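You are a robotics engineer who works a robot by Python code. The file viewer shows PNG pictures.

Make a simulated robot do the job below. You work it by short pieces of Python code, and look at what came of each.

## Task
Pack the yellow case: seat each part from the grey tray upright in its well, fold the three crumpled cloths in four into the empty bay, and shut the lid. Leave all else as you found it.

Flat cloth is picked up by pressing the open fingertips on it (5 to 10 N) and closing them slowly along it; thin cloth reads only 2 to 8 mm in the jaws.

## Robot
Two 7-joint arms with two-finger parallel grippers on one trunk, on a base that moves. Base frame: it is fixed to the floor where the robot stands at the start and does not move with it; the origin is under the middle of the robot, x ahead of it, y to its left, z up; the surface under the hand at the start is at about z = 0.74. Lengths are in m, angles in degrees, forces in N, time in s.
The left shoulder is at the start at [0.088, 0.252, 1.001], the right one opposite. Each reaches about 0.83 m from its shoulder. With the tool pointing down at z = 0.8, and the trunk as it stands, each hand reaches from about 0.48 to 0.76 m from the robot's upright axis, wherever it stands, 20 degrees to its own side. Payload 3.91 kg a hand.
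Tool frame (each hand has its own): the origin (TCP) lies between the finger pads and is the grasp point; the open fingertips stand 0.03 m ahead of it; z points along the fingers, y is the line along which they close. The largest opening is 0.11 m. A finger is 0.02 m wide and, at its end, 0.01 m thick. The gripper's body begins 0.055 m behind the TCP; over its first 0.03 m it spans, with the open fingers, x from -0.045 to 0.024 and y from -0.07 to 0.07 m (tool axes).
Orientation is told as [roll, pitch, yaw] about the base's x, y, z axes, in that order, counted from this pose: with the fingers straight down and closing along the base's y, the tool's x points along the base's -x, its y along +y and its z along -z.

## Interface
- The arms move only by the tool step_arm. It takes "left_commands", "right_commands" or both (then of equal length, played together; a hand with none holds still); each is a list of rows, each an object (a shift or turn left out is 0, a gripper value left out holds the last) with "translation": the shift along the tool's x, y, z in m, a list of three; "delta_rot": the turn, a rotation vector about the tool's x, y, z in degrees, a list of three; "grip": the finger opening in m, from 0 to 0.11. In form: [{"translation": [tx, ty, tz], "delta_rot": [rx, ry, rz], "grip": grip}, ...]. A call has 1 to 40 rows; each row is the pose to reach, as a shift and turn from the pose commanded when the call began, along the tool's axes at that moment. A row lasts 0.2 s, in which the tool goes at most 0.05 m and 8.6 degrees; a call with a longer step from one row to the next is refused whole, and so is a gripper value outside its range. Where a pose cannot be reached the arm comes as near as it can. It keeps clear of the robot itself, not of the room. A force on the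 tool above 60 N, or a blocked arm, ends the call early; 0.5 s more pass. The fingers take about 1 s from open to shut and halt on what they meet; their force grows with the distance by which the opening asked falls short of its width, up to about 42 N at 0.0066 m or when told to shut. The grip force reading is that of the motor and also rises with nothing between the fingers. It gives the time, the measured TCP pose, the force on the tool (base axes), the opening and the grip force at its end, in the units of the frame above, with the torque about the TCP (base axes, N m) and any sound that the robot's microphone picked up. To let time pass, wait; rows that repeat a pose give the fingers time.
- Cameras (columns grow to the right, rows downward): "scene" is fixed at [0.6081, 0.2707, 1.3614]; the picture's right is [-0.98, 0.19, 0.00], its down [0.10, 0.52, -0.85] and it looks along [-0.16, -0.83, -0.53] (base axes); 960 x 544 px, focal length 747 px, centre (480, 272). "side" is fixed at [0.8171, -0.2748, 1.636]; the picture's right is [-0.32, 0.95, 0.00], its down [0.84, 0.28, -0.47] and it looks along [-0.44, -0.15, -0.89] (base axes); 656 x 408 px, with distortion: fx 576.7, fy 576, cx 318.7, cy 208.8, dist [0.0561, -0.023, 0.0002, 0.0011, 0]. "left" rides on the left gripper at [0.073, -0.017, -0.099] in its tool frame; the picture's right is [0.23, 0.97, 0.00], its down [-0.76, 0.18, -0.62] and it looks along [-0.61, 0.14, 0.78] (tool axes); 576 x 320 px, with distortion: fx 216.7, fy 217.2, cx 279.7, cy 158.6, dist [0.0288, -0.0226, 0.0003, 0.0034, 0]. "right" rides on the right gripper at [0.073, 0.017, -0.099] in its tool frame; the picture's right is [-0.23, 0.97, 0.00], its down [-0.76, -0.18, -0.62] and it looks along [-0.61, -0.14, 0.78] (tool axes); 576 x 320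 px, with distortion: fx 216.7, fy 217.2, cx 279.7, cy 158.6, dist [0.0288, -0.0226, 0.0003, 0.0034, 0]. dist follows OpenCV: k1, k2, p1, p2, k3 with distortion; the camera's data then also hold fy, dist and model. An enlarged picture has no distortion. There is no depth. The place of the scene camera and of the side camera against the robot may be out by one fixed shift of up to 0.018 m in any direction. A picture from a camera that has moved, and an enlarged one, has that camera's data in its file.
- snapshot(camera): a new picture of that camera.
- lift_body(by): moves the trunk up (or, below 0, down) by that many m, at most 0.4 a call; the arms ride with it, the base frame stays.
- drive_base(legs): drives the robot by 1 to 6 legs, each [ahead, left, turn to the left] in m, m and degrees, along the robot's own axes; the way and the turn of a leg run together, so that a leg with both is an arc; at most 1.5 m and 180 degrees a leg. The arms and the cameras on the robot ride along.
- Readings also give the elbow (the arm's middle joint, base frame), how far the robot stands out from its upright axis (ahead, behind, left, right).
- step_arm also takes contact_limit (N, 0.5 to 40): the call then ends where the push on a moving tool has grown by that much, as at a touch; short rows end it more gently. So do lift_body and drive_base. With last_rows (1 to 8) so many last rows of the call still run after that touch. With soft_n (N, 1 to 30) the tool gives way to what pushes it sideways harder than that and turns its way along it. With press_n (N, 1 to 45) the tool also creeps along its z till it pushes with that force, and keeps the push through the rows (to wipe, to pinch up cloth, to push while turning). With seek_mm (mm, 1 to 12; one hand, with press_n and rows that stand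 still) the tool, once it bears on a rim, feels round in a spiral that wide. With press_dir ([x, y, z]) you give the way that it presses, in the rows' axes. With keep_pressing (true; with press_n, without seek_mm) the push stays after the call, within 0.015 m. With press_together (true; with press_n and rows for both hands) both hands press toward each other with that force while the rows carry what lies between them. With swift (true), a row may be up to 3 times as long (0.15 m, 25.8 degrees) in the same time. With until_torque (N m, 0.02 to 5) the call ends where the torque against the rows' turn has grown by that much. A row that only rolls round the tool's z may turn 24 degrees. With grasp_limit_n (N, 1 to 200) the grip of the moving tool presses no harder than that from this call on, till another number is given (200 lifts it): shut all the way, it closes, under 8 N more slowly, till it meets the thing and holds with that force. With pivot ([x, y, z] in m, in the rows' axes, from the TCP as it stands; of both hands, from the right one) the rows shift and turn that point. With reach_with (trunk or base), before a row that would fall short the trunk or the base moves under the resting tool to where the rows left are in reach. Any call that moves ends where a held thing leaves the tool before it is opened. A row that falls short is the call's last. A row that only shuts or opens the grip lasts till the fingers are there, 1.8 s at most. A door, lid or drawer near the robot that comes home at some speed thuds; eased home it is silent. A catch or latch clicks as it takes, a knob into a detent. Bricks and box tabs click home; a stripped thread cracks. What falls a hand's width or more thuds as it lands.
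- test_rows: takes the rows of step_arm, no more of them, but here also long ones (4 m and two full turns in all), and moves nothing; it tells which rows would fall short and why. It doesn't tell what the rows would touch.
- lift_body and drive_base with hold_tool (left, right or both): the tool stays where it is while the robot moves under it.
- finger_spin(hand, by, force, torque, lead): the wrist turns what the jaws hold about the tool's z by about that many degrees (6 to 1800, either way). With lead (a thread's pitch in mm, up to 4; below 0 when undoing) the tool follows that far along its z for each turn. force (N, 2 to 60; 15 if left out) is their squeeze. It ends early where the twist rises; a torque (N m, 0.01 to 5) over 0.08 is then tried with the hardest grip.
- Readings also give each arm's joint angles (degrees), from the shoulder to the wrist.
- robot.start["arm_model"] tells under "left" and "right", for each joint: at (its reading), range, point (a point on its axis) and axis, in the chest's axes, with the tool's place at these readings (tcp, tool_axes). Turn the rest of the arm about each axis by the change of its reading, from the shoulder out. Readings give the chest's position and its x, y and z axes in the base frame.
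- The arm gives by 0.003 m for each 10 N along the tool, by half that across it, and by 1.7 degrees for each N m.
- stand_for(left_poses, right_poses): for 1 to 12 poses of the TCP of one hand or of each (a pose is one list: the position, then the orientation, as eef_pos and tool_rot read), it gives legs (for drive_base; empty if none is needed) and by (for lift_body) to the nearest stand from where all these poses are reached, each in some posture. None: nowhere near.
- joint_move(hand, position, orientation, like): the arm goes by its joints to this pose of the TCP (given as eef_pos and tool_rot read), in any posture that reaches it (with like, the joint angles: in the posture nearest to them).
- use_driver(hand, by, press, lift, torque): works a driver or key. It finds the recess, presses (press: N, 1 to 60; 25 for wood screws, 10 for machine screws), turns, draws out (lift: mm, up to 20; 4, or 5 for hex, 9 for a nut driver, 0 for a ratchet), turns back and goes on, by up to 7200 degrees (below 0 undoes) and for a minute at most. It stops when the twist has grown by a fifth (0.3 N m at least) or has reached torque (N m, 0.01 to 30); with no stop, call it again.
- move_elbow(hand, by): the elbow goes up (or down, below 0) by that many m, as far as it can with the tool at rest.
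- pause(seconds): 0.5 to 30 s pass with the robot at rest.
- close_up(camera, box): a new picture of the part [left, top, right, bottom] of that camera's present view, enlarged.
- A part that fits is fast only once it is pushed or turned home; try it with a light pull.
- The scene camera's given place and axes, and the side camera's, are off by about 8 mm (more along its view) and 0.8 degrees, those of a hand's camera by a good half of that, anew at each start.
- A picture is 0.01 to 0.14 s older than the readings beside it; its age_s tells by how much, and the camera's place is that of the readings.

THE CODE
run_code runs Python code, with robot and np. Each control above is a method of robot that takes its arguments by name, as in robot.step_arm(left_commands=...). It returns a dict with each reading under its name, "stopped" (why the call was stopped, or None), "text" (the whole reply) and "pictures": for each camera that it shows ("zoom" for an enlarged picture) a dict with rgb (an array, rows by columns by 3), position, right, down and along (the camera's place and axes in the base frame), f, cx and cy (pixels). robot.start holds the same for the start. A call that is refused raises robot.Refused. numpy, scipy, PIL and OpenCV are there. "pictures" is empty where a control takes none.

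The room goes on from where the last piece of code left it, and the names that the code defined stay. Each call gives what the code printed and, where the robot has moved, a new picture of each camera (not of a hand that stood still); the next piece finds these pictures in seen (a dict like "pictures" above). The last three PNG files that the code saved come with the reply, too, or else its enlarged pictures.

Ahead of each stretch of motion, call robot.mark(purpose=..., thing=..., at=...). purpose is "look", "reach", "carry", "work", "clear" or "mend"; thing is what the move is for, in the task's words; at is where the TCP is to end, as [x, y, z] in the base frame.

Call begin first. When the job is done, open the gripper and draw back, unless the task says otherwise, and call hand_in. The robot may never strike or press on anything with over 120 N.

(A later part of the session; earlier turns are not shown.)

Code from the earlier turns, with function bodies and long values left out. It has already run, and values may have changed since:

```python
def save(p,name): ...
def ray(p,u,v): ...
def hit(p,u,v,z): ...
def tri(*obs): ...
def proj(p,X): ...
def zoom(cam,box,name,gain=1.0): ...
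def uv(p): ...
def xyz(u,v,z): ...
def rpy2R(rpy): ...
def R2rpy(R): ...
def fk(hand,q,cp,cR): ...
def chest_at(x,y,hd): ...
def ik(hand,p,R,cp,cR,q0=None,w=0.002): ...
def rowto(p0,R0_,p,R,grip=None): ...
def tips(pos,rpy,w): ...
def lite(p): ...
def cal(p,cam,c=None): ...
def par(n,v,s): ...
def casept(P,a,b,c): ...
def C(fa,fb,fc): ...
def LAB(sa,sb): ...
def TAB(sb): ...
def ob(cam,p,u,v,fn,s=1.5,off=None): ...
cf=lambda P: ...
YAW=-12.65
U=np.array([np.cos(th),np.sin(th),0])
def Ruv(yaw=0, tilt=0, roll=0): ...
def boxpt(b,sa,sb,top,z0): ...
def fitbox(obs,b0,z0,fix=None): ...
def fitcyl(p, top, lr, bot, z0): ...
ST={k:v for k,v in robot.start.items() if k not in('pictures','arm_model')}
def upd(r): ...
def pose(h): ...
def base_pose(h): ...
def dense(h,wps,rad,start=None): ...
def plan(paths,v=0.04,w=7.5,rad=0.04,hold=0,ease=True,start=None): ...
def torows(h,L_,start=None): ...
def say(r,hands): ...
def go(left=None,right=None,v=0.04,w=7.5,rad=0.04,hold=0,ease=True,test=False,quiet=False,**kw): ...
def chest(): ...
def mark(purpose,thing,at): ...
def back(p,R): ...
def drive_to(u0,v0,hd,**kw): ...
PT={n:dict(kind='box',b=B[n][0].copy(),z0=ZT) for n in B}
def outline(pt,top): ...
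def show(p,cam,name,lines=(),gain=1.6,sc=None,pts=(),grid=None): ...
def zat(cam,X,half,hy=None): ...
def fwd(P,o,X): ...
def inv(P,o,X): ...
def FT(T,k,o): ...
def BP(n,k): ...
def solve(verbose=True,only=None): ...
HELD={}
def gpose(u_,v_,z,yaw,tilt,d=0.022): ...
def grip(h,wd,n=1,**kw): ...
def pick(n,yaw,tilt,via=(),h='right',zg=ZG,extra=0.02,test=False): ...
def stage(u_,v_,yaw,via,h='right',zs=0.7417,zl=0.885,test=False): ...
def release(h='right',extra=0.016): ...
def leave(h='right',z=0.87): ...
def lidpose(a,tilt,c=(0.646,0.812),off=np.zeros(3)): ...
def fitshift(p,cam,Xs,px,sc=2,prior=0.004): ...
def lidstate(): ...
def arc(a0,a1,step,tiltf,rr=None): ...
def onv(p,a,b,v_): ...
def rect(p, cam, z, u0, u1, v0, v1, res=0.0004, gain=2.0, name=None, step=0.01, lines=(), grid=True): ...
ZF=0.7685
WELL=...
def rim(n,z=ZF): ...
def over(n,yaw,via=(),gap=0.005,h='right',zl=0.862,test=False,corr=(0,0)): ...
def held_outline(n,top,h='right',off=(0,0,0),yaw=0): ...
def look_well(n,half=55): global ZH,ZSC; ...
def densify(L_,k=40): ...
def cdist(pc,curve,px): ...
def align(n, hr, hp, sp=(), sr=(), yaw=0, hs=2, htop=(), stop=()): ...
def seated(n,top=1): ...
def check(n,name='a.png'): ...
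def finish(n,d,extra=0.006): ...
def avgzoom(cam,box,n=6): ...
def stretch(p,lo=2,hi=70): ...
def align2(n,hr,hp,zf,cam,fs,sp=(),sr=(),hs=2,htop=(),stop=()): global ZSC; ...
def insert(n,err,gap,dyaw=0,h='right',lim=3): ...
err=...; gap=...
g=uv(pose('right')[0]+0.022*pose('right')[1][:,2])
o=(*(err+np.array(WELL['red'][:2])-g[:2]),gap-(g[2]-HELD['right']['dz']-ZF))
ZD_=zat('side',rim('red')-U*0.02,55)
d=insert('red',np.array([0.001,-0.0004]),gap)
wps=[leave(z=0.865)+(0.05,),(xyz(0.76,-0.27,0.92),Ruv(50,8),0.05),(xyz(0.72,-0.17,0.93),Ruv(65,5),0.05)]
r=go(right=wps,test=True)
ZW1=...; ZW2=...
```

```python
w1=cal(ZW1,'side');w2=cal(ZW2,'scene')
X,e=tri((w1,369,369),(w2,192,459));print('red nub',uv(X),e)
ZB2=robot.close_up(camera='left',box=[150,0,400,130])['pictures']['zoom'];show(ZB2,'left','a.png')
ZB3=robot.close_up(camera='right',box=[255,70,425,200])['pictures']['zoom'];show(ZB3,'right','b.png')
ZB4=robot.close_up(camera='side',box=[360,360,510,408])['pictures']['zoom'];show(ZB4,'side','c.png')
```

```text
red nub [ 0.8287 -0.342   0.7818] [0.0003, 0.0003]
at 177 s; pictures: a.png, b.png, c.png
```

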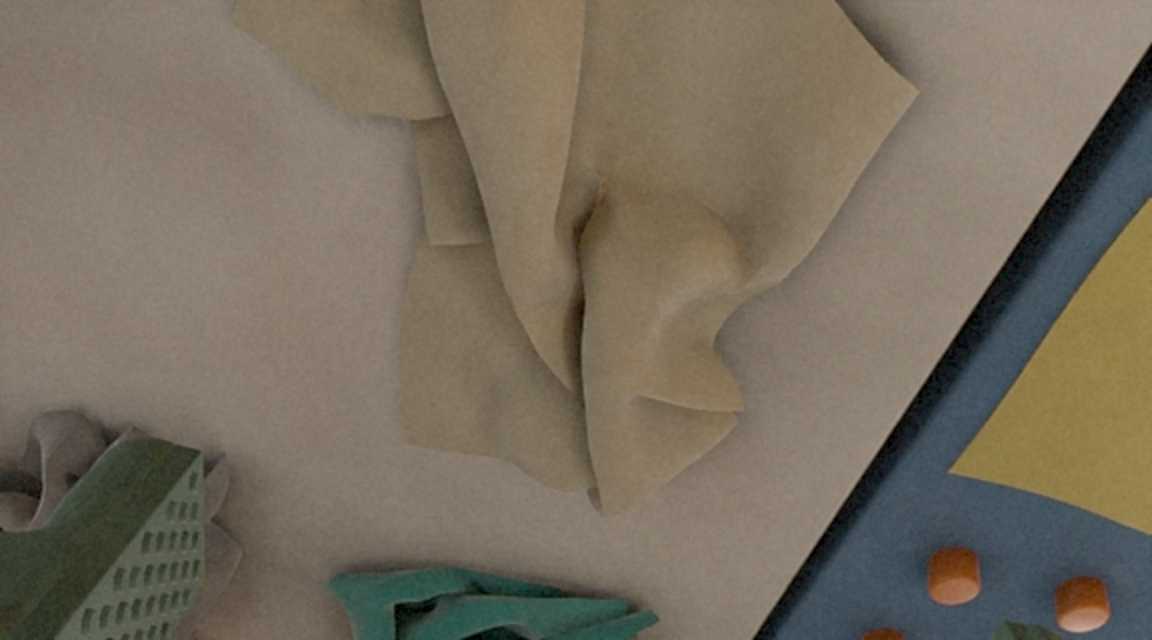

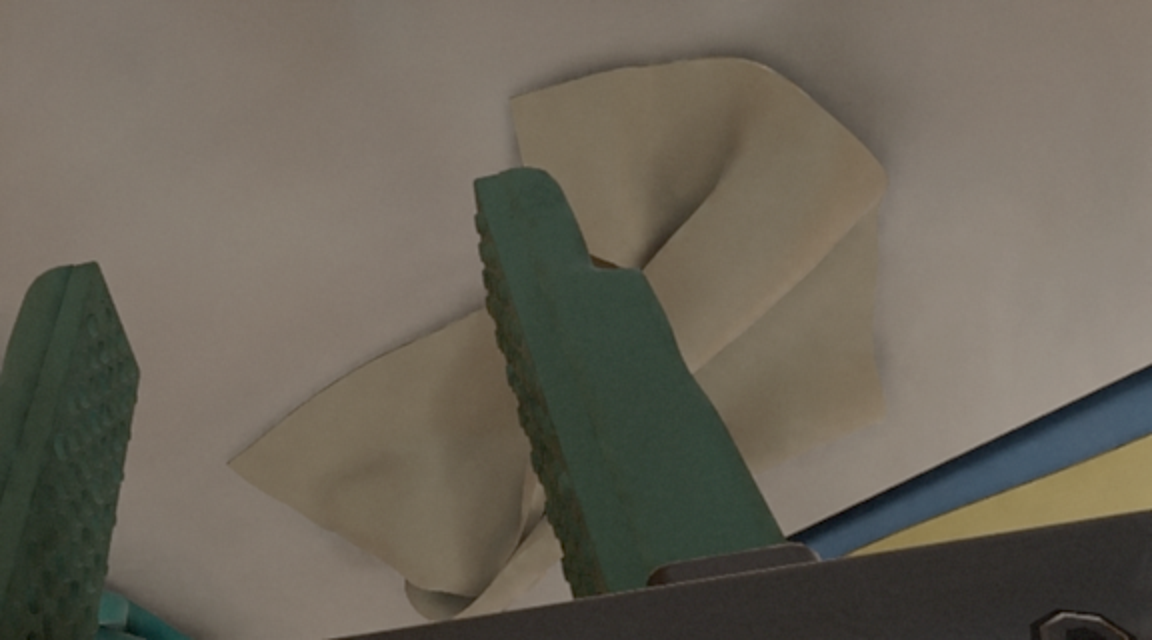

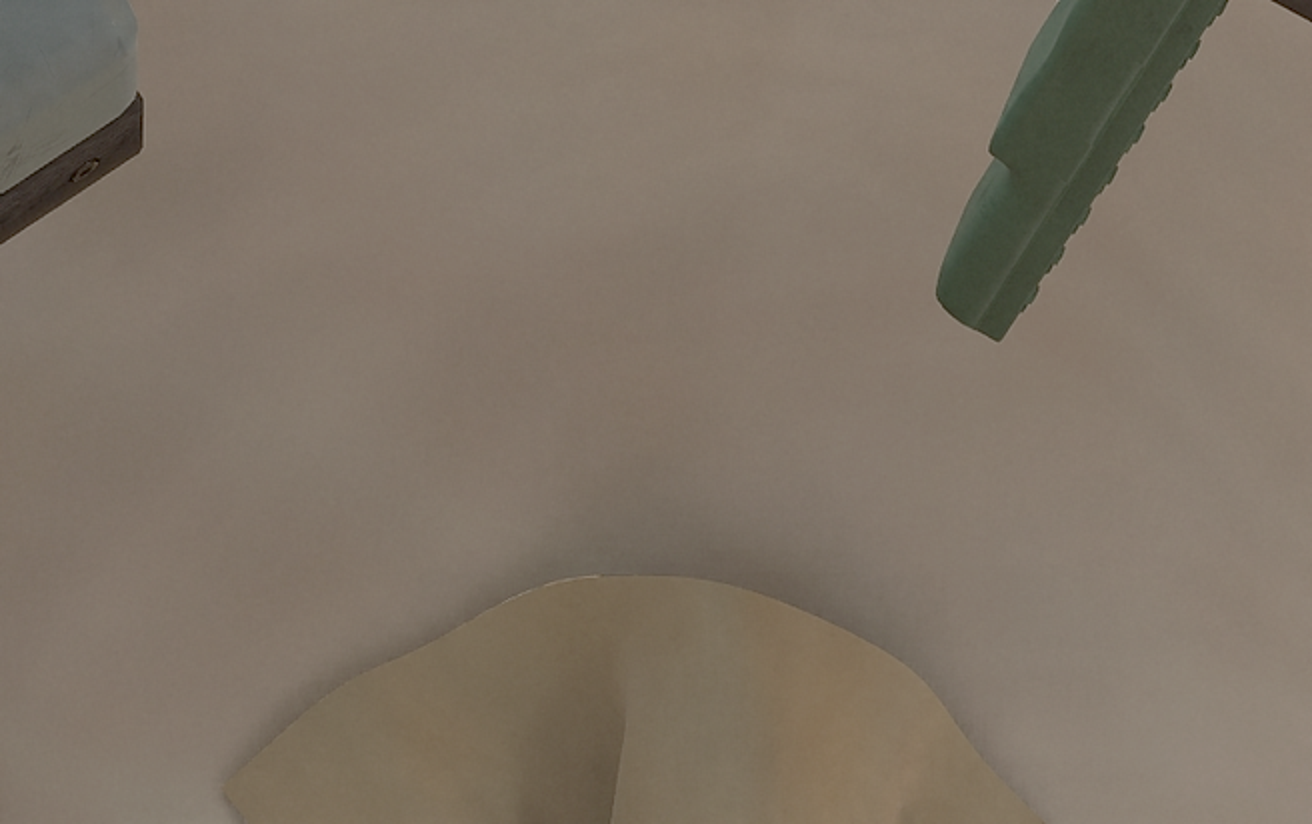

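```python
ZC0=0.7435
b2=cal(ZB2,'left');b3=cal(ZB3,'right');b4=cal(ZB4,'side')
for nm,obs in dict(A=[(b2,232,22),(b3,511,98),(b4,223,791)],B=[(b2,920,92),(b3,885,418)],C=[(b2,405,442),(b3,227,463)]).items():
    obs=[(p,a/2,b/2) for p,a,b in obs];X,e=tri(*obs);print(nm,uv(X),e,[uv(hit(*o,ZC0))[:2] for o in obs])
print('D',uv(hit(b2,742/2,410/2,0.76)))
rect(ZB2,'left',0.745,0.55,0.90,-0.13,0.18,res=0.0004,name='a.png',step=0.02,gain=1.4)
rect(ZB3,'right',0.745,0.55,0.90,-0.13,0.18,res=0.0004,name='b.png',step=0.02,gain=1.6)
edge=[(511,98),(620,68),(730,56),(800,85),(885,175),(878,260),(878,350),(885,418)]
for a,b in edge: print(uv(hit(b3,a/2,b/2,0.755)))
```

```text
A [ 0.6991 -0.084   0.7358] [0.0008, 0.0034, 0.003] [array([ 0.6935, -0.0817]), array([ 0.7015, -0.0892]), array([ 0.6978, -0.0827])]
B [0.6599 0.1034 0.7439] [0.002, 0.002] [array([0.6621, 0.1048]), array([0.6584, 0.1018])]
C [ 0.8546 -0.0293  0.7371] [0.0034, 0.0034] [array([ 0.8425, -0.0292]), array([ 0.8542, -0.0311])]
D [0.7696 0.0918 0.76  ]
[ 0.7003 -0.0953  0.755 ]
[ 0.6739 -0.0846  0.755 ]
[ 0.65   -0.0695  0.755 ]
[ 0.6386 -0.0501  0.755 ]
[ 0.6294 -0.0082  0.755 ]
[0.6401 0.0199 0.755 ]
[0.6513 0.0555 0.755 ]
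[0.659  0.0877 0.755 ]
at 177 s; pictures: a.png, b.png
```

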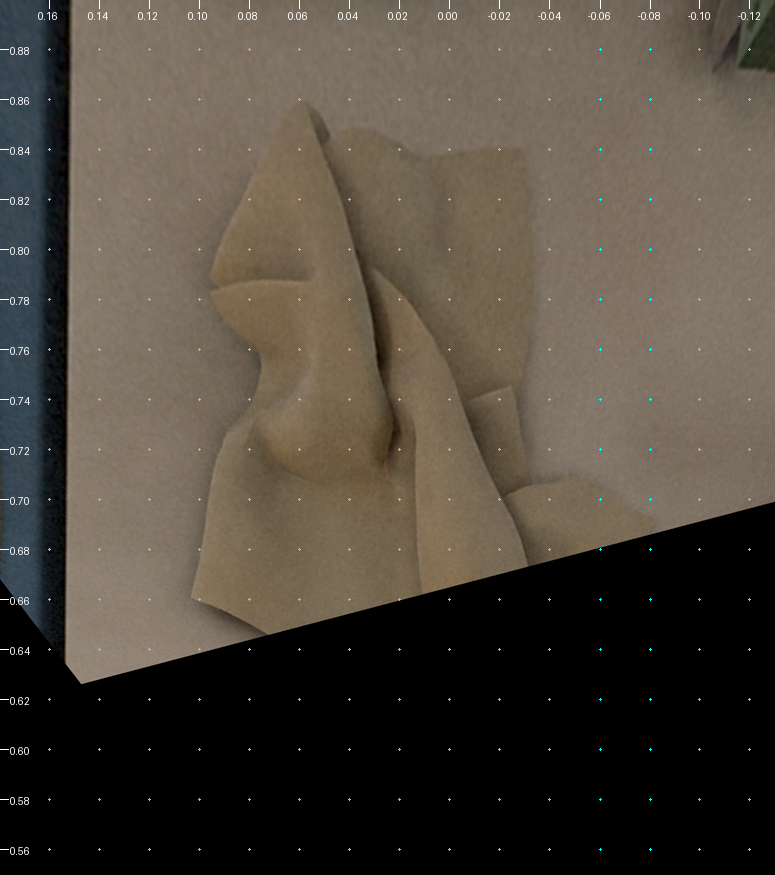

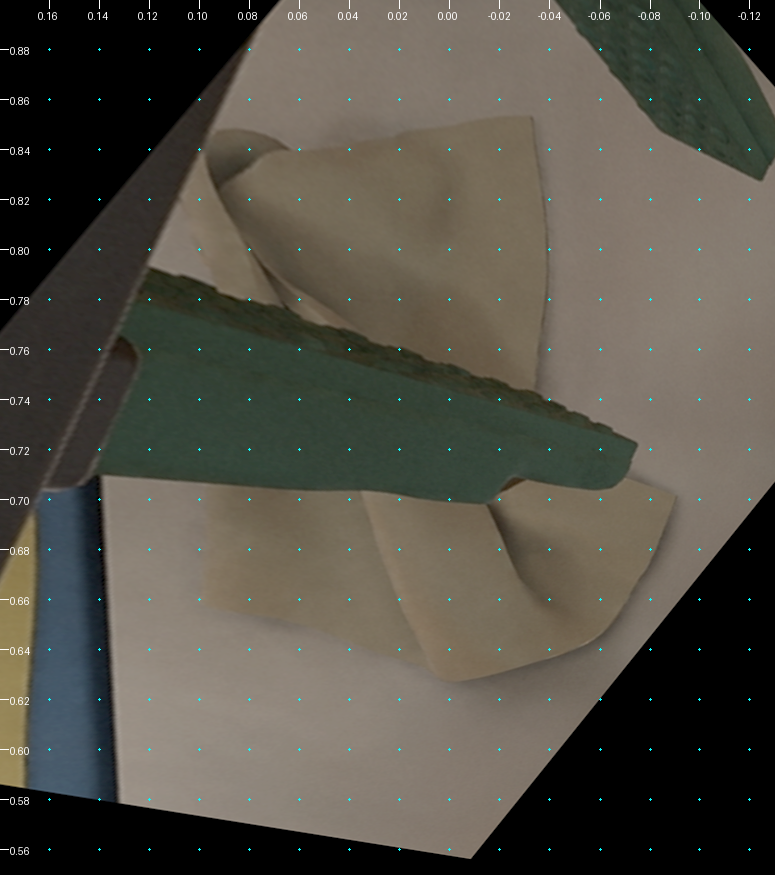

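```python
def chest_for(u0,v0,rel):
    b=xyz(u0,v0,0);return chest_at(b[0],b[1],YAW+rel)
cp,cR=chest_for(0.14,-0.11,0)
qRs=[130,50,-97,100,90,-85,0];qLs=[130,50,-97,100,90,-85,0]
def chk(h,u_,v_,z,yaw,tilt=0,roll=0,ch=None,q0=None):
    R=Ruv(yaw,tilt,roll);q,e,a,pts=ik(h,xyz(u_,v_,z)-0.03*R[:,2],R,*(ch or (cp,cR)),q0 or qRs);print(h,(u_,v_,z,yaw,tilt),'err',round(e,3),round(a,1),q.round(0),'el',uv(pts[3]).round(2));return q
chk('right',0.69,-0.07,0.742,154,0);chk('left',0.67,0.09,0.742,-110,0)
for h,s in(('right',-1),('left',1)):
    for u_,z in((0.58,1.03),(0.66,1.05),(0.78,0.80),(0.58,0.75)): chk(h,u_,-0.12+s*0.11,z,-90*s,10)
chk('left',0.70,-0.12,0.742,-180,12);chk('right',0.60,-0.12,0.742,0,12)
chk('left',0.97,0.0,0.75,0,35);chk('left',0.90,-0.25,0.75,-30,35);chk('right',0.90,-0.25,0.75,10,30)
# left wrist flip after riding along
q0=np.array(ST['left_joint angles']);R=Ruv(-110,0)
q1,e,a,_=ik('left',xyz(0.66,0.10,0.90),R,cp,cR,qLs);print(q0,q1.round(0))
for s in np.linspace(0,1,9):
    p_,R_,pts=fk('left',q0+(q1-q0)*s,cp,cR);print(uv(p_).round(3),uv(R_[:,2]).round(2),uv(pts[3]).round(2))
```

```text
right (0.69, -0.07, 0.742, 154, 0) err 0.0 0.0 [125.   3. -96.  74.  91. -84. -83.] el [ 0.56 -0.35  0.99]
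left (0.67, 0.09, 0.742, -110, 0) err 0.0 0.0 [127.  42. -98. 103.  89. -83. -49.] el [0.5  0.34 1.  ]
right (0.58, -0.22999999999999998, 1.03, 90, 10) err 0.0 0.0 [ 150.   36.  -76.  104.  120. -101.  -13.] el [ 0.49 -0.54  1.12]
right (0.66, -0.22999999999999998, 1.05, 90, 10) err 0.0 0.0 [ 149.   29.  -78.   84.  115. -106.  -26.] el [ 0.51 -0.5   1.13]
right (0.78, -0.22999999999999998, 0.8, 90, 10) err 0.0 0.0 [127.  24. -89.  69.  98. -84. -44.] el [ 0.54 -0.47  1.01]
right (0.58, -0.22999999999999998, 0.75, 90, 10) err 0.0 0.0 [125.  42. -95. 121.  88. -75. -11.] el [ 0.49 -0.56  0.99]
left (0.58, -0.009999999999999995, 1.03, -90, 10) err 0.0 0.0 [ 150.   33.  -76.  103.  120. -100.  -12.] el [0.49 0.3  1.13]
left (0.66, -0.009999999999999995, 1.05, -90, 10) err 0.0 0.0 [ 149.   26.  -78.   83.  114. -105.  -25.] el [0.51 0.26 1.13]
left (0.78, -0.009999999999999995, 0.8, -90, 10) err 0.0 0.0 [127.  21. -89.  68.  98. -84. -43.] el [0.55 0.23 1.01]
left (0.58, -0.009999999999999995, 0.75, -90, 10) err 0.0 0.0 [125.  39. -95. 120.  88. -76.  -9.] el [0.51 0.33 0.99]
left (0.7, -0.12, 0.742, -180, 12) err 0.0 0.0 [ 121.    2.  -91.   61.   97.  -93. -121.] el [0.56 0.13 0.98]
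right (0.6, -0.12, 0.742, 0, 12) err 0.0 0.0 [120.  17. -92. 112.  71. -90.  95.] el [ 0.55 -0.43  0.97]
left (0.97, 0.0, 0.75, 0, 35) err 0.0 0.0 [121.  -0. -99.  27.  77. -52.  35.] el [0.56 0.11 0.97]
left (0.9, -0.25, 0.75, -30, 35) err 0.009 1.9 [118. -22. -90.  17.  79. -48.  12.] el [ 0.52 -0.01  0.96]
right (0.9, -0.25, 0.75, 10, 30) err 0.0 0.0 [121.  21. -94.  64.  70. -59.  39.] el [ 0.55 -0.45  0.98]
[ 144.1   69.3  -76.5  142.4  -83.9   93.4 -114. ] [137.  44. -89. 104. 100. -96. -50.]
[0.532 0.149 0.963] [ 0.41 -0.06 -0.91] [0.36 0.44 1.05]
[0.499 0.051 0.979] [ 0.09 -0.54 -0.83] [0.38 0.43 1.06]
[ 0.491 -0.019  1.049] [-0.1  -0.88 -0.46] [0.4  0.42 1.06]
[ 0.54  -0.048  1.13 ] [ 0.02 -1.   -0.02] [0.41 0.41 1.06]
[ 0.635 -0.037  1.167] [ 0.38 -0.9   0.2 ] [0.43 0.4  1.06]
[ 0.729 -0.001  1.131] [ 0.74 -0.67  0.05] [0.44 0.39 1.06]
[0.771 0.04  1.04 ] [ 0.83 -0.41 -0.38] [0.46 0.38 1.06]
[0.741 0.074 0.946] [ 0.54 -0.19 -0.82] [0.47 0.36 1.05]
[0.66 0.1  0.9 ] [ 0. -0. -1.] [0.48 0.35 1.05]
at 177 s; pictures: none, as the robot has not moved
```

```python
mark('reach','beige cloth',xyz(0.72,-0.17,0.93))
r=drive_to(0.14,-0.11,YAW,hold_tool='right')
cp,cR=chest();q0=np.array(ST['left_joint angles'])
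for tgt in((0.56,0.18,0.94),(0.60,0.14,0.94)):
    q1,e,a,_=ik('left',xyz(*tgt),Ruv(-110,0),cp,cR,qLs);print(q1.round(0))
    print([uv(fk('left',q0+(q1-q0)*s,cp,cR)[0]).round(2).tolist() for s in np.linspace(0,1,9)])
```

```text
t=181.5 left uvz=[0.5329 0.1484 0.9802] rpy=[  0.1 -25.1  -7.8] F=[0.8 0.7 0.5] w=0.1098 gf=0.1 el=[0.36 0.44 1.07] | right uvz=[ 0.7219 -0.1721  0.93  ] rpy=[-0.  -5.1 65.2] F=[ 0.1  0.1 -0.4] w=0.0502 gf=0.1 el=[ 0.55 -0.44  1.05] | 
base [ 0.1417 -0.1114  0.    ] -12.6 chest [ 0.2128 -0.1117  1.0226]
[ 141.   64.  -85.  124.  106. -102.  -49.]
[[0.53, 0.15, 0.98], [0.49, 0.06, 0.99], [0.47, -0.01, 1.07], [0.5, -0.02, 1.15], [0.58, 0.0, 1.19], [0.67, 0.05, 1.16], [0.7, 0.1, 1.07], [0.65, 0.14, 0.98], [0.56, 0.18, 0.94]]
[ 140.   55.  -86.  116.  105. -100.  -47.]
[[0.53, 0.15, 0.98], [0.49, 0.05, 1.0], [0.47, -0.01, 1.07], [0.51, -0.04, 1.15], [0.6, -0.02, 1.19], [0.69, 0.02, 1.16], [0.72, 0.07, 1.07], [0.69, 0.11, 0.98], [0.6, 0.14, 0.94]]
at 182 s; pictures: scene, right, left, side
```

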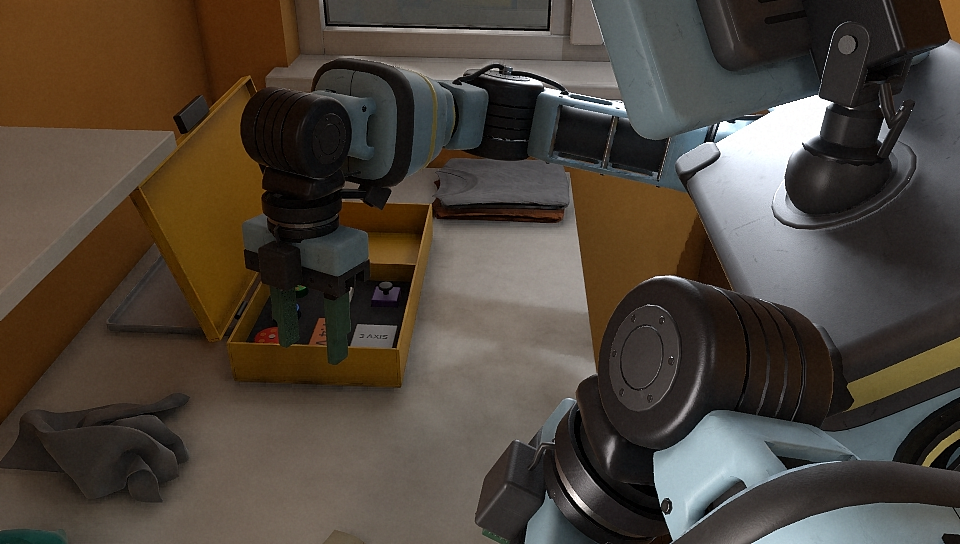

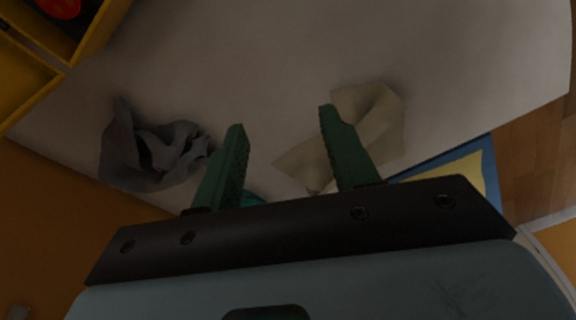

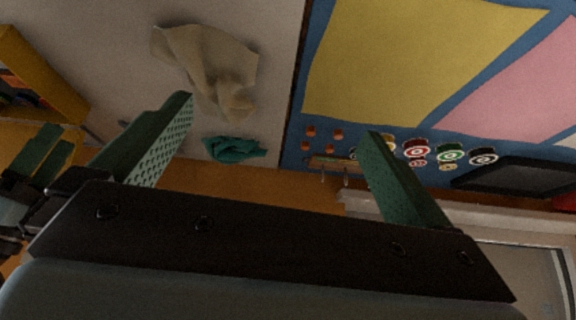

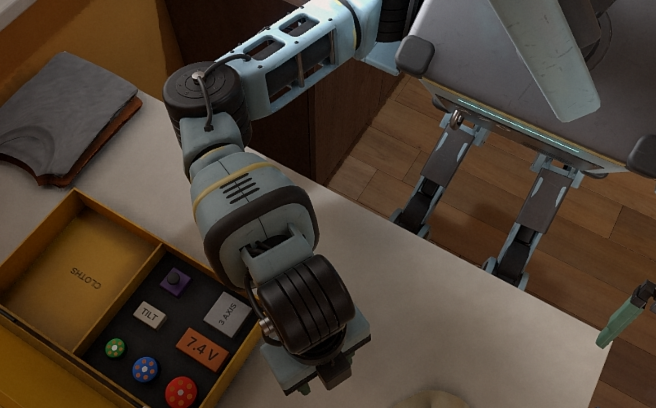

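```python
ZB5=robot.close_up(camera='left',box=[120,10,300,130])['pictures']['zoom'];show(ZB5,'left','a.png',gain=1.3)
ZT1=robot.close_up(camera='left',box=[186,122,282,176])['pictures']['zoom'];show(ZT1,'left','b.png',gain=1.6)
ZG1=zoom('scene',[0,380,210,510],'c.png',1.9)
```

```text
at 182 s; pictures: a.png, b.png, c.png
```

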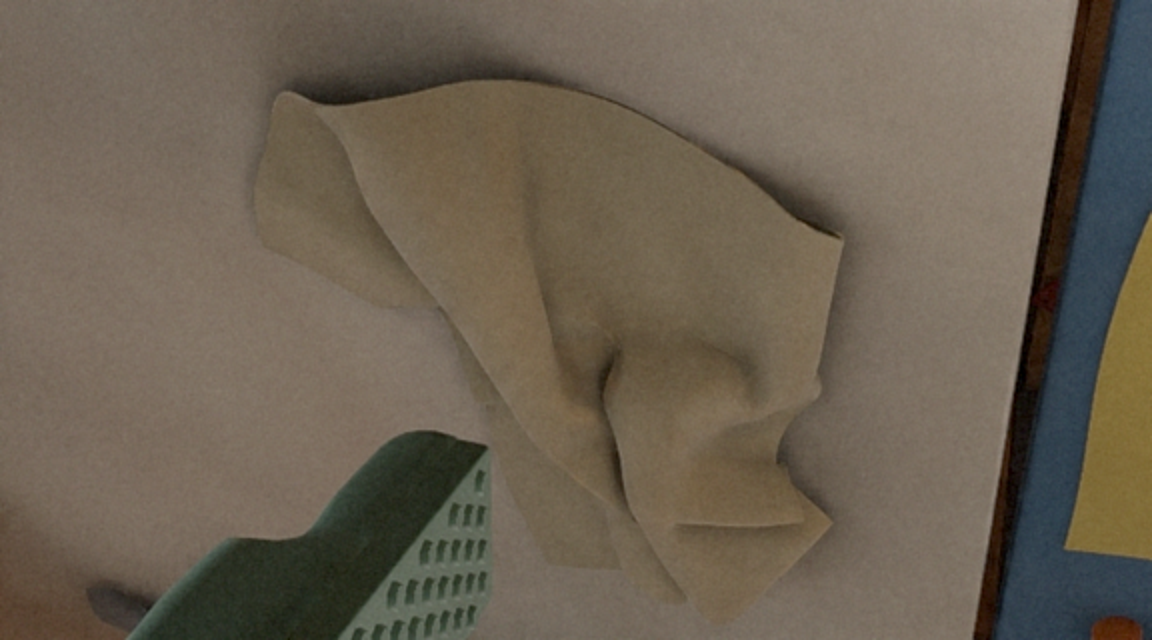

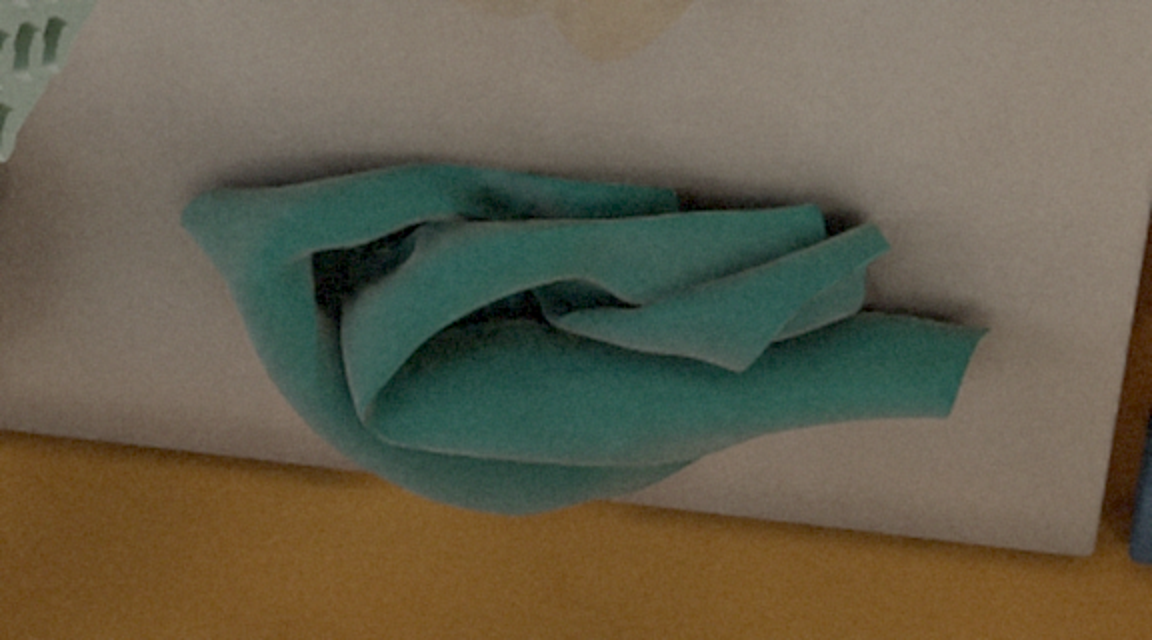

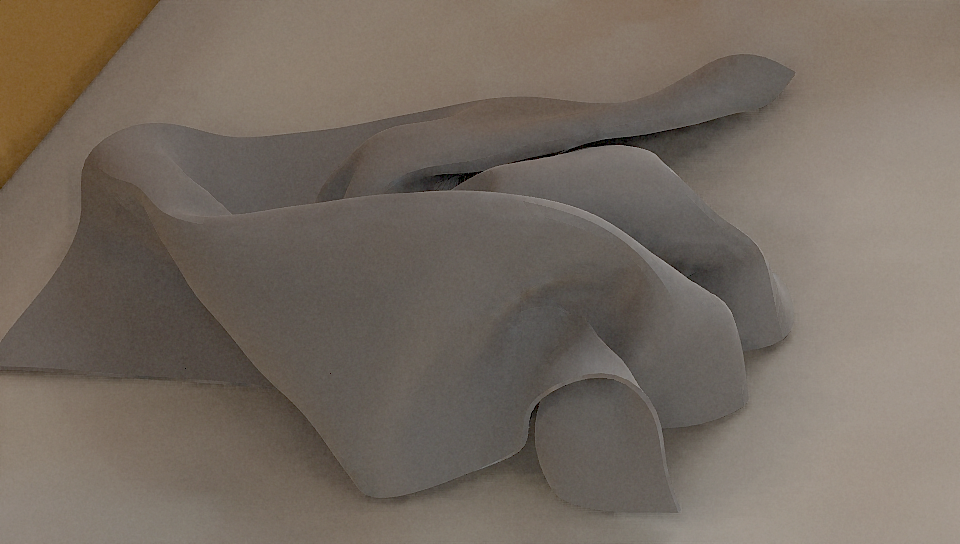

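```python
tg=xyz(0.58,0.16,0.94);R=Ruv(-110,0)
q1,e,a,_=ik('left',tg,R,cp,cR,qLs)
mark('reach','beige cloth',tg)
try:
    r=upd(robot.joint_move(hand='left',position=tg.tolist(),orientation=R2rpy(R).tolist(),like=q1.tolist()));say(r,['left']);print(ST['left_joint angles'])
except robot.Refused as e: print(e)
```

```text
t=188.1 left uvz=[0.5798 0.1602 0.94  ] rpy=[  -0.1    0.  -110.2] F=[ 0.2  0.3 -0.1] w=0.1098 gf=0.0 el=[0.41 0.41 1.07] | 
[140.8, 59.4, -86.4, 120.1, 105.8, -100.7, -47.9]
at 188 s; pictures: scene, left, side
```

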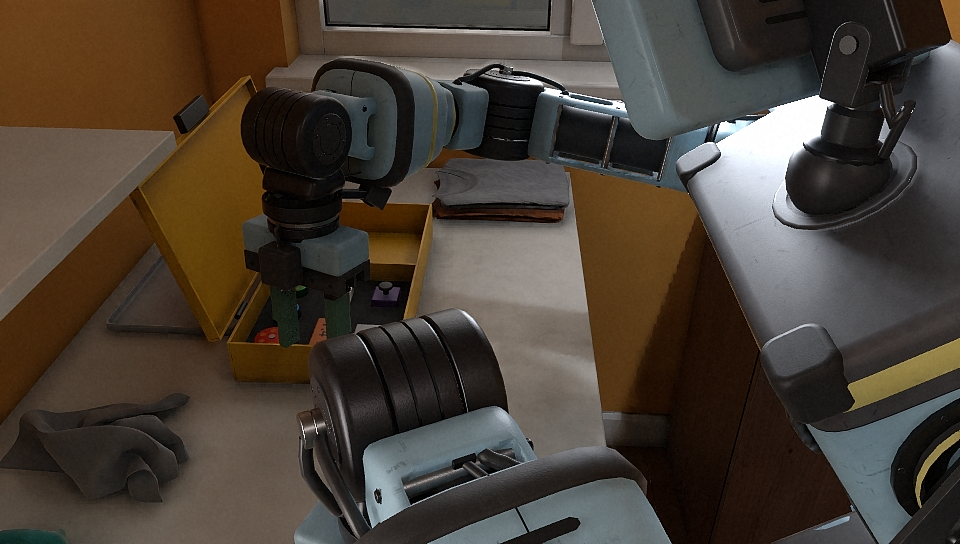

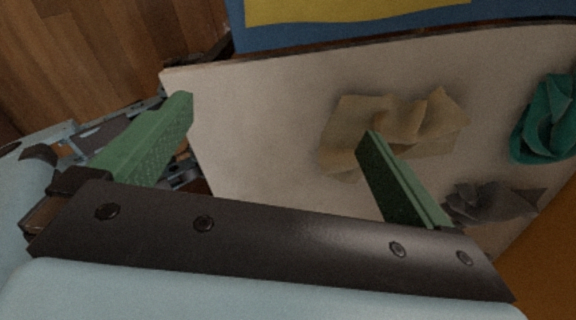

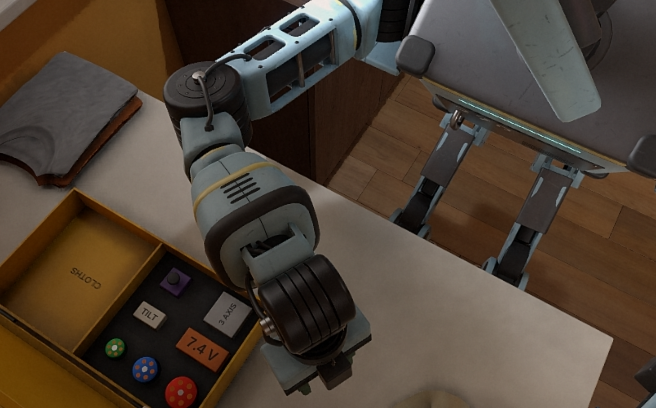

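```python
ZTAB=0.7417
def tip(u_,v_,z,yaw,tilt=0,roll=0):
    R=Ruv(yaw,tilt,roll);return xyz(u_,v_,z)-0.03*R[:,2],R
def tippos(h): p,R=pose(h);return uv(p+0.03*R[:,2])
def hv(a): return np.array([np.cos(np.radians(a)),np.sin(np.radians(a))])
def cornerpt(c,head,side,op=0.036,along=0.014,over_=0.007):
    return np.array(c)+hv(head)*along+hv(head+90*side)*(over_+op/2)
gA=cornerpt((0.698,-0.083),154,-1);gB=cornerpt((0.661,0.104),-110,1);print(gA,gB)
wr=[tip(*gA,0.80,154)+(0.036,)];wl=[tip(*gB,0.80,-110)+(0.036,)]
r=go(left=wl,right=wr,test=True)
def fingers(h,z=None,w=None):
    p,R=pose(h);w=w or ST[h+'_gripper_width'];out=[]
    for s in(-1,1):
        L_=np.array([p+R@np.array([a*0.01,s*(w/2+b*0.01),0.03]) for a,b in((1,0),(1,1),(-1,1),(-1,0),(1,0))])
        if z is not None: L_[:,2]=z
        out.append(L_)
    return out
def handview(h,name,z=0.7435,half=0.06,c=None,gain=1.5,res=0.00016,box=None):
    c=tippos(h) if c is None else c
    X=np.array([xyz(c[0]+a*half,c[1]+b*half,z) for a in(-1,1) for b in(-1,1)])
    p=robot.snapshot(camera=h)['pictures'][h];q=proj(cal(p,h),X);H,W=p['rgb'].shape[:2]
    box=box or [max(0,q[:,0].min()),max(0,q[:,1].min()),min(W,q[:,0].max()),min(H,q[:,1].max())]
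    zp=robot.close_up(camera=h,box=[int(x) for x in box])['pictures']['zoom']
    rect(zp,h,z,c[0]-half,c[0]+half,c[1]-half,c[1]+half,res=res*half/0.06,gain=gain,name=name,lines=fingers(h,z),step=0.01 if half<0.08 else 0.02);return zp
if 'every row' in r['text']:
    mark('reach','beige cloth',tip(*gA,ZTAB,154)[0])
    go(left=wl,right=wr)
    HR=handview('right','a.png');HL=handview('left','b.png')
```

```text
[ 0.6964 -0.0544] [0.6797 0.0823]
14 rows: every row is in reach
t=191.4 left uvz=[0.6807 0.0825 0.8298] rpy=[  -0.1    0.  -110. ] F=[0.1 0.  0.5] w=0.0357 gf=0.0 el=[0.5  0.33 1.02] | right uvz=[ 0.6961 -0.0543  0.8298] rpy=[  0.   -0.2 154.2] F=[-0.   0.1 -0.2] w=0.0353 gf=0.0 el=[ 0.56 -0.33  1.01] | 
   > left joints allow a turn about the tool's z of: [120.0, -220.0] / right joints allow a turn about the tool's z of: [260.0, -80.0]
at 191 s; pictures: scene, right, left, side, a.png, b.png
```

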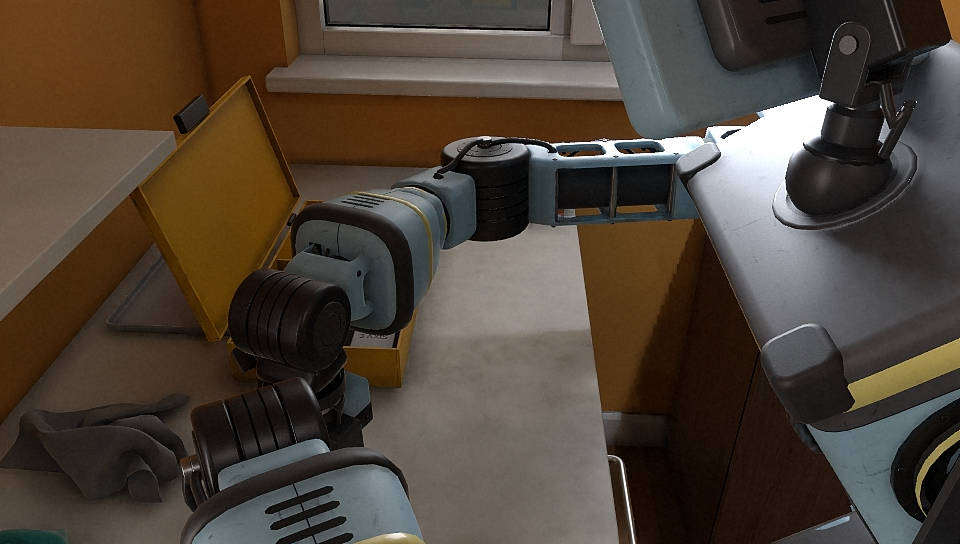

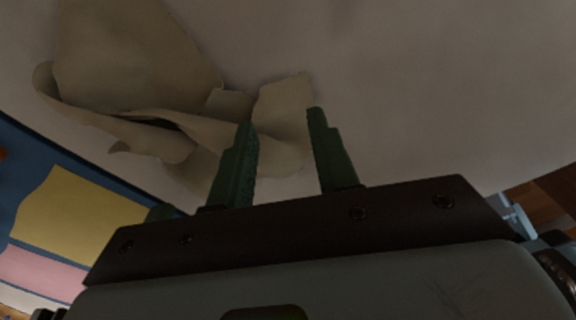

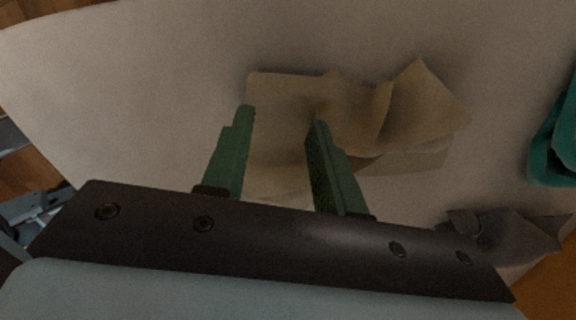

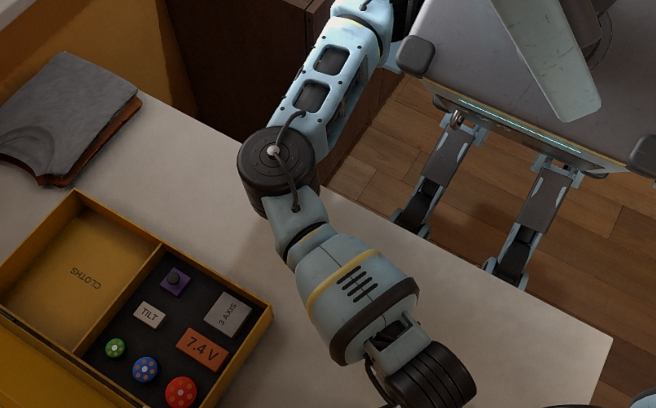

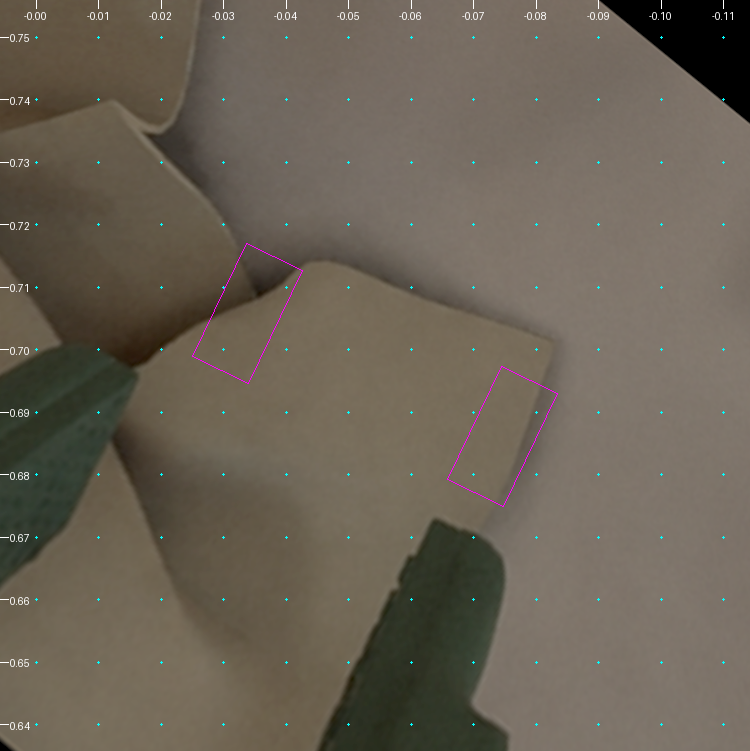

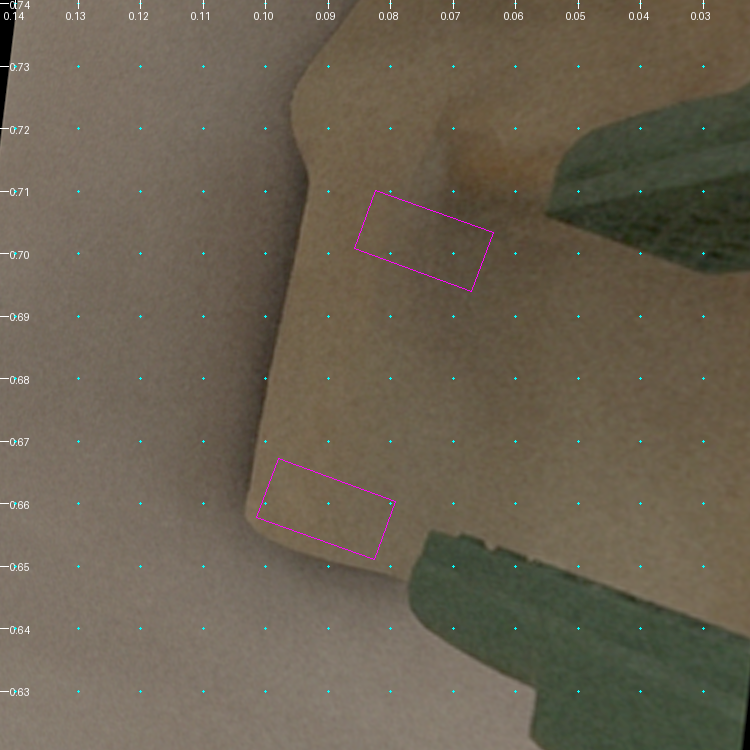

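```python
def pinch(hands,f=6.0,step=0.004,pre=3,**kw):
    w0={h:ST[h+'_gripper_width'] for h in hands};n=int(np.ceil(max(w0.values())/step))
    cm={}
    for h in hands:
        g=[w0[h]*(1-k/n) for k in range(1,n+1)];g=[x if x>0.0075 else 0.0 for x in g]
        cm[h+'_commands']=[{'translation':[0,0,0]}]*pre+[{'grip':float(max(0,x))} for x in g]
    m=min(max(i for i,x in enumerate(c) if x.get('grip',1)>0) for c in cm.values())
    for k in cm: cm[k]=cm[k][:m+1]+[{'grip':0.0}]
    r=upd(robot.step_arm(**cm,press_n=f,grasp_limit_n=200,**kw));say(r,hands);return r
gA=cornerpt((0.7015,-0.083),161,-1,op=0.030,along=0.017);gB=cornerpt((0.658,0.103),-106,1,op=0.032,along=0.015);print(gA,gB)
r=go(right=[tip(*gA,0.775,161)+(0.030,),tip(*gA,0.7485,161)],left=[tip(*gB,0.775,-106)+(0.032,),tip(*gB,0.7475,-106)],v=0.014,rad=0.01)
if not r['stopped']:
    mark('work','beige cloth',pose('right')[0])
    r=pinch(['left','right'])
    for h,nm in(('right','a.png'),('left','b.png')):
        show(robot.close_up(camera=h,box=[200,70,370,165])['pictures']['zoom'],h,nm,gain=1.6)
```

```text
[ 0.6926 -0.0567] [0.676  0.0822]
t=193.1 left uvz=[0.6752 0.0825 0.7778] rpy=[   0.2    0.2 -106. ] F=[ 0.1 -0.1  0. ] w=0.0315 gf=0.0 el=[0.5  0.33 1.  ] | right uvz=[ 0.6929 -0.057   0.779 ] rpy=[ -0.1   0.  160.6] F=[0.1 0.2 0.3] w=0.0281 gf=0.2 el=[ 0.56 -0.34  0.98] | 
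   > left joints allow a turn about the tool's z of: [120.0, -210.0] / right joints allow a turn about the tool's z of: [260.0, -80.0]
t=200.1 left uvz=[0.6757 0.0819 0.7697] rpy=[   0.6    0.  -105.8] F=[0.7 0.1 6.5] w=0.0027 gf=7.6 el=[0.5  0.33 1.  ] | right uvz=[ 0.6929 -0.0561  0.7784] rpy=[ -0.3   0.2 160.6] F=[0.7 1.4 4.9] w=0.0000 gf=0.4 el=[ 0.56 -0.34  0.98] | 
   > left joints allow a turn about the tool's z of: [120.0, -220.0] / right joints allow a turn about the tool's z of: [270.0, -80.0]
at 200 s; pictures: scene, right, left, side, a.png, b.png
```

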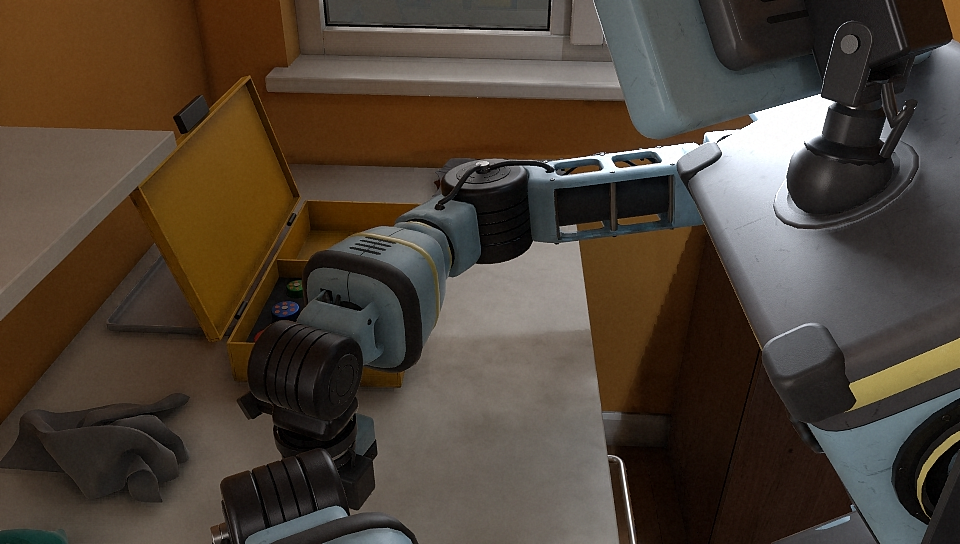

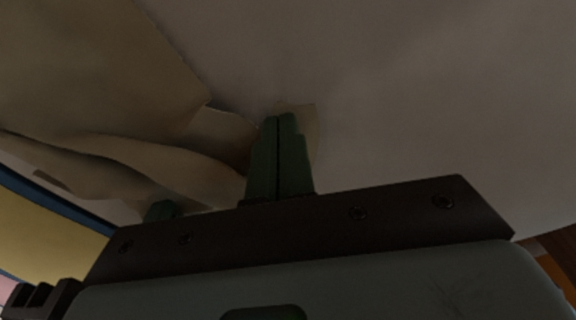

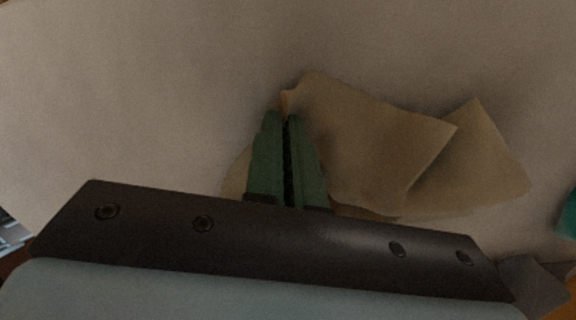

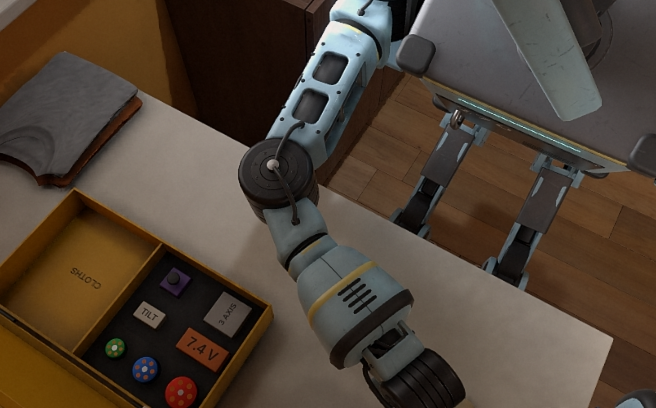

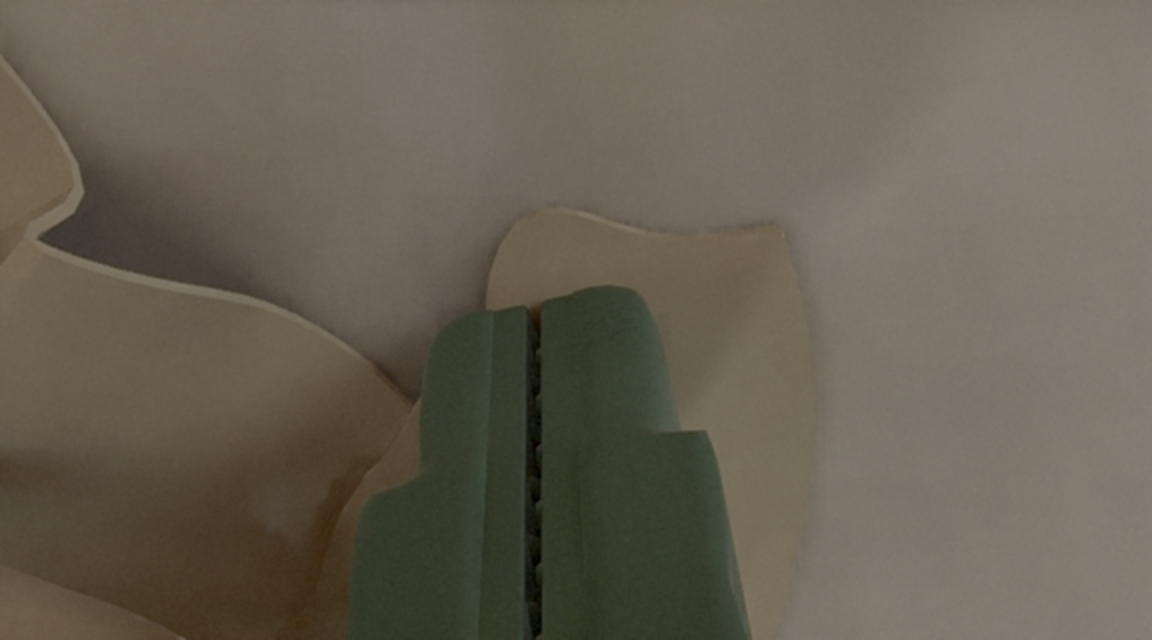

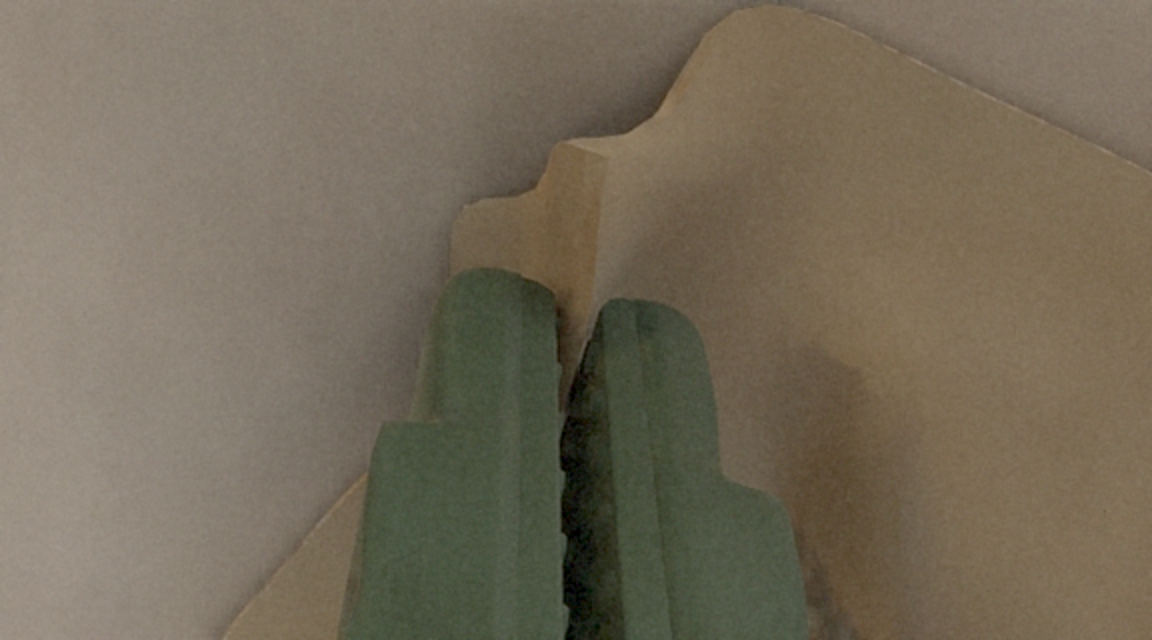

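```python
t=tippos('right');mark('mend','beige cloth',tip(t[0],t[1],0.79,161)[0])
r=go(right=[tip(t[0],t[1],0.76,161)+(0.0,),tip(t[0]-0.004,t[1],0.79,161)+(0.044,)],v=0.02)
HR=handview('right','a.png',half=0.07)
show(robot.close_up(camera='right',box=[150,50,370,180])['pictures']['zoom'],'right','b.png',gain=1.6)
```

```text
t=201.5 right uvz=[ 0.6889 -0.0561  0.818 ] rpy=[  0.2   0.1 161. ] F=[ 0.2  0.1 -0.6] w=0.0441 gf=0.0 el=[ 0.56 -0.34  0.99] | 
   > right joints allow a turn about the tool's z of: [260.0, -80.0]
at 202 s; pictures: scene, right, side, a.png, b.png
```

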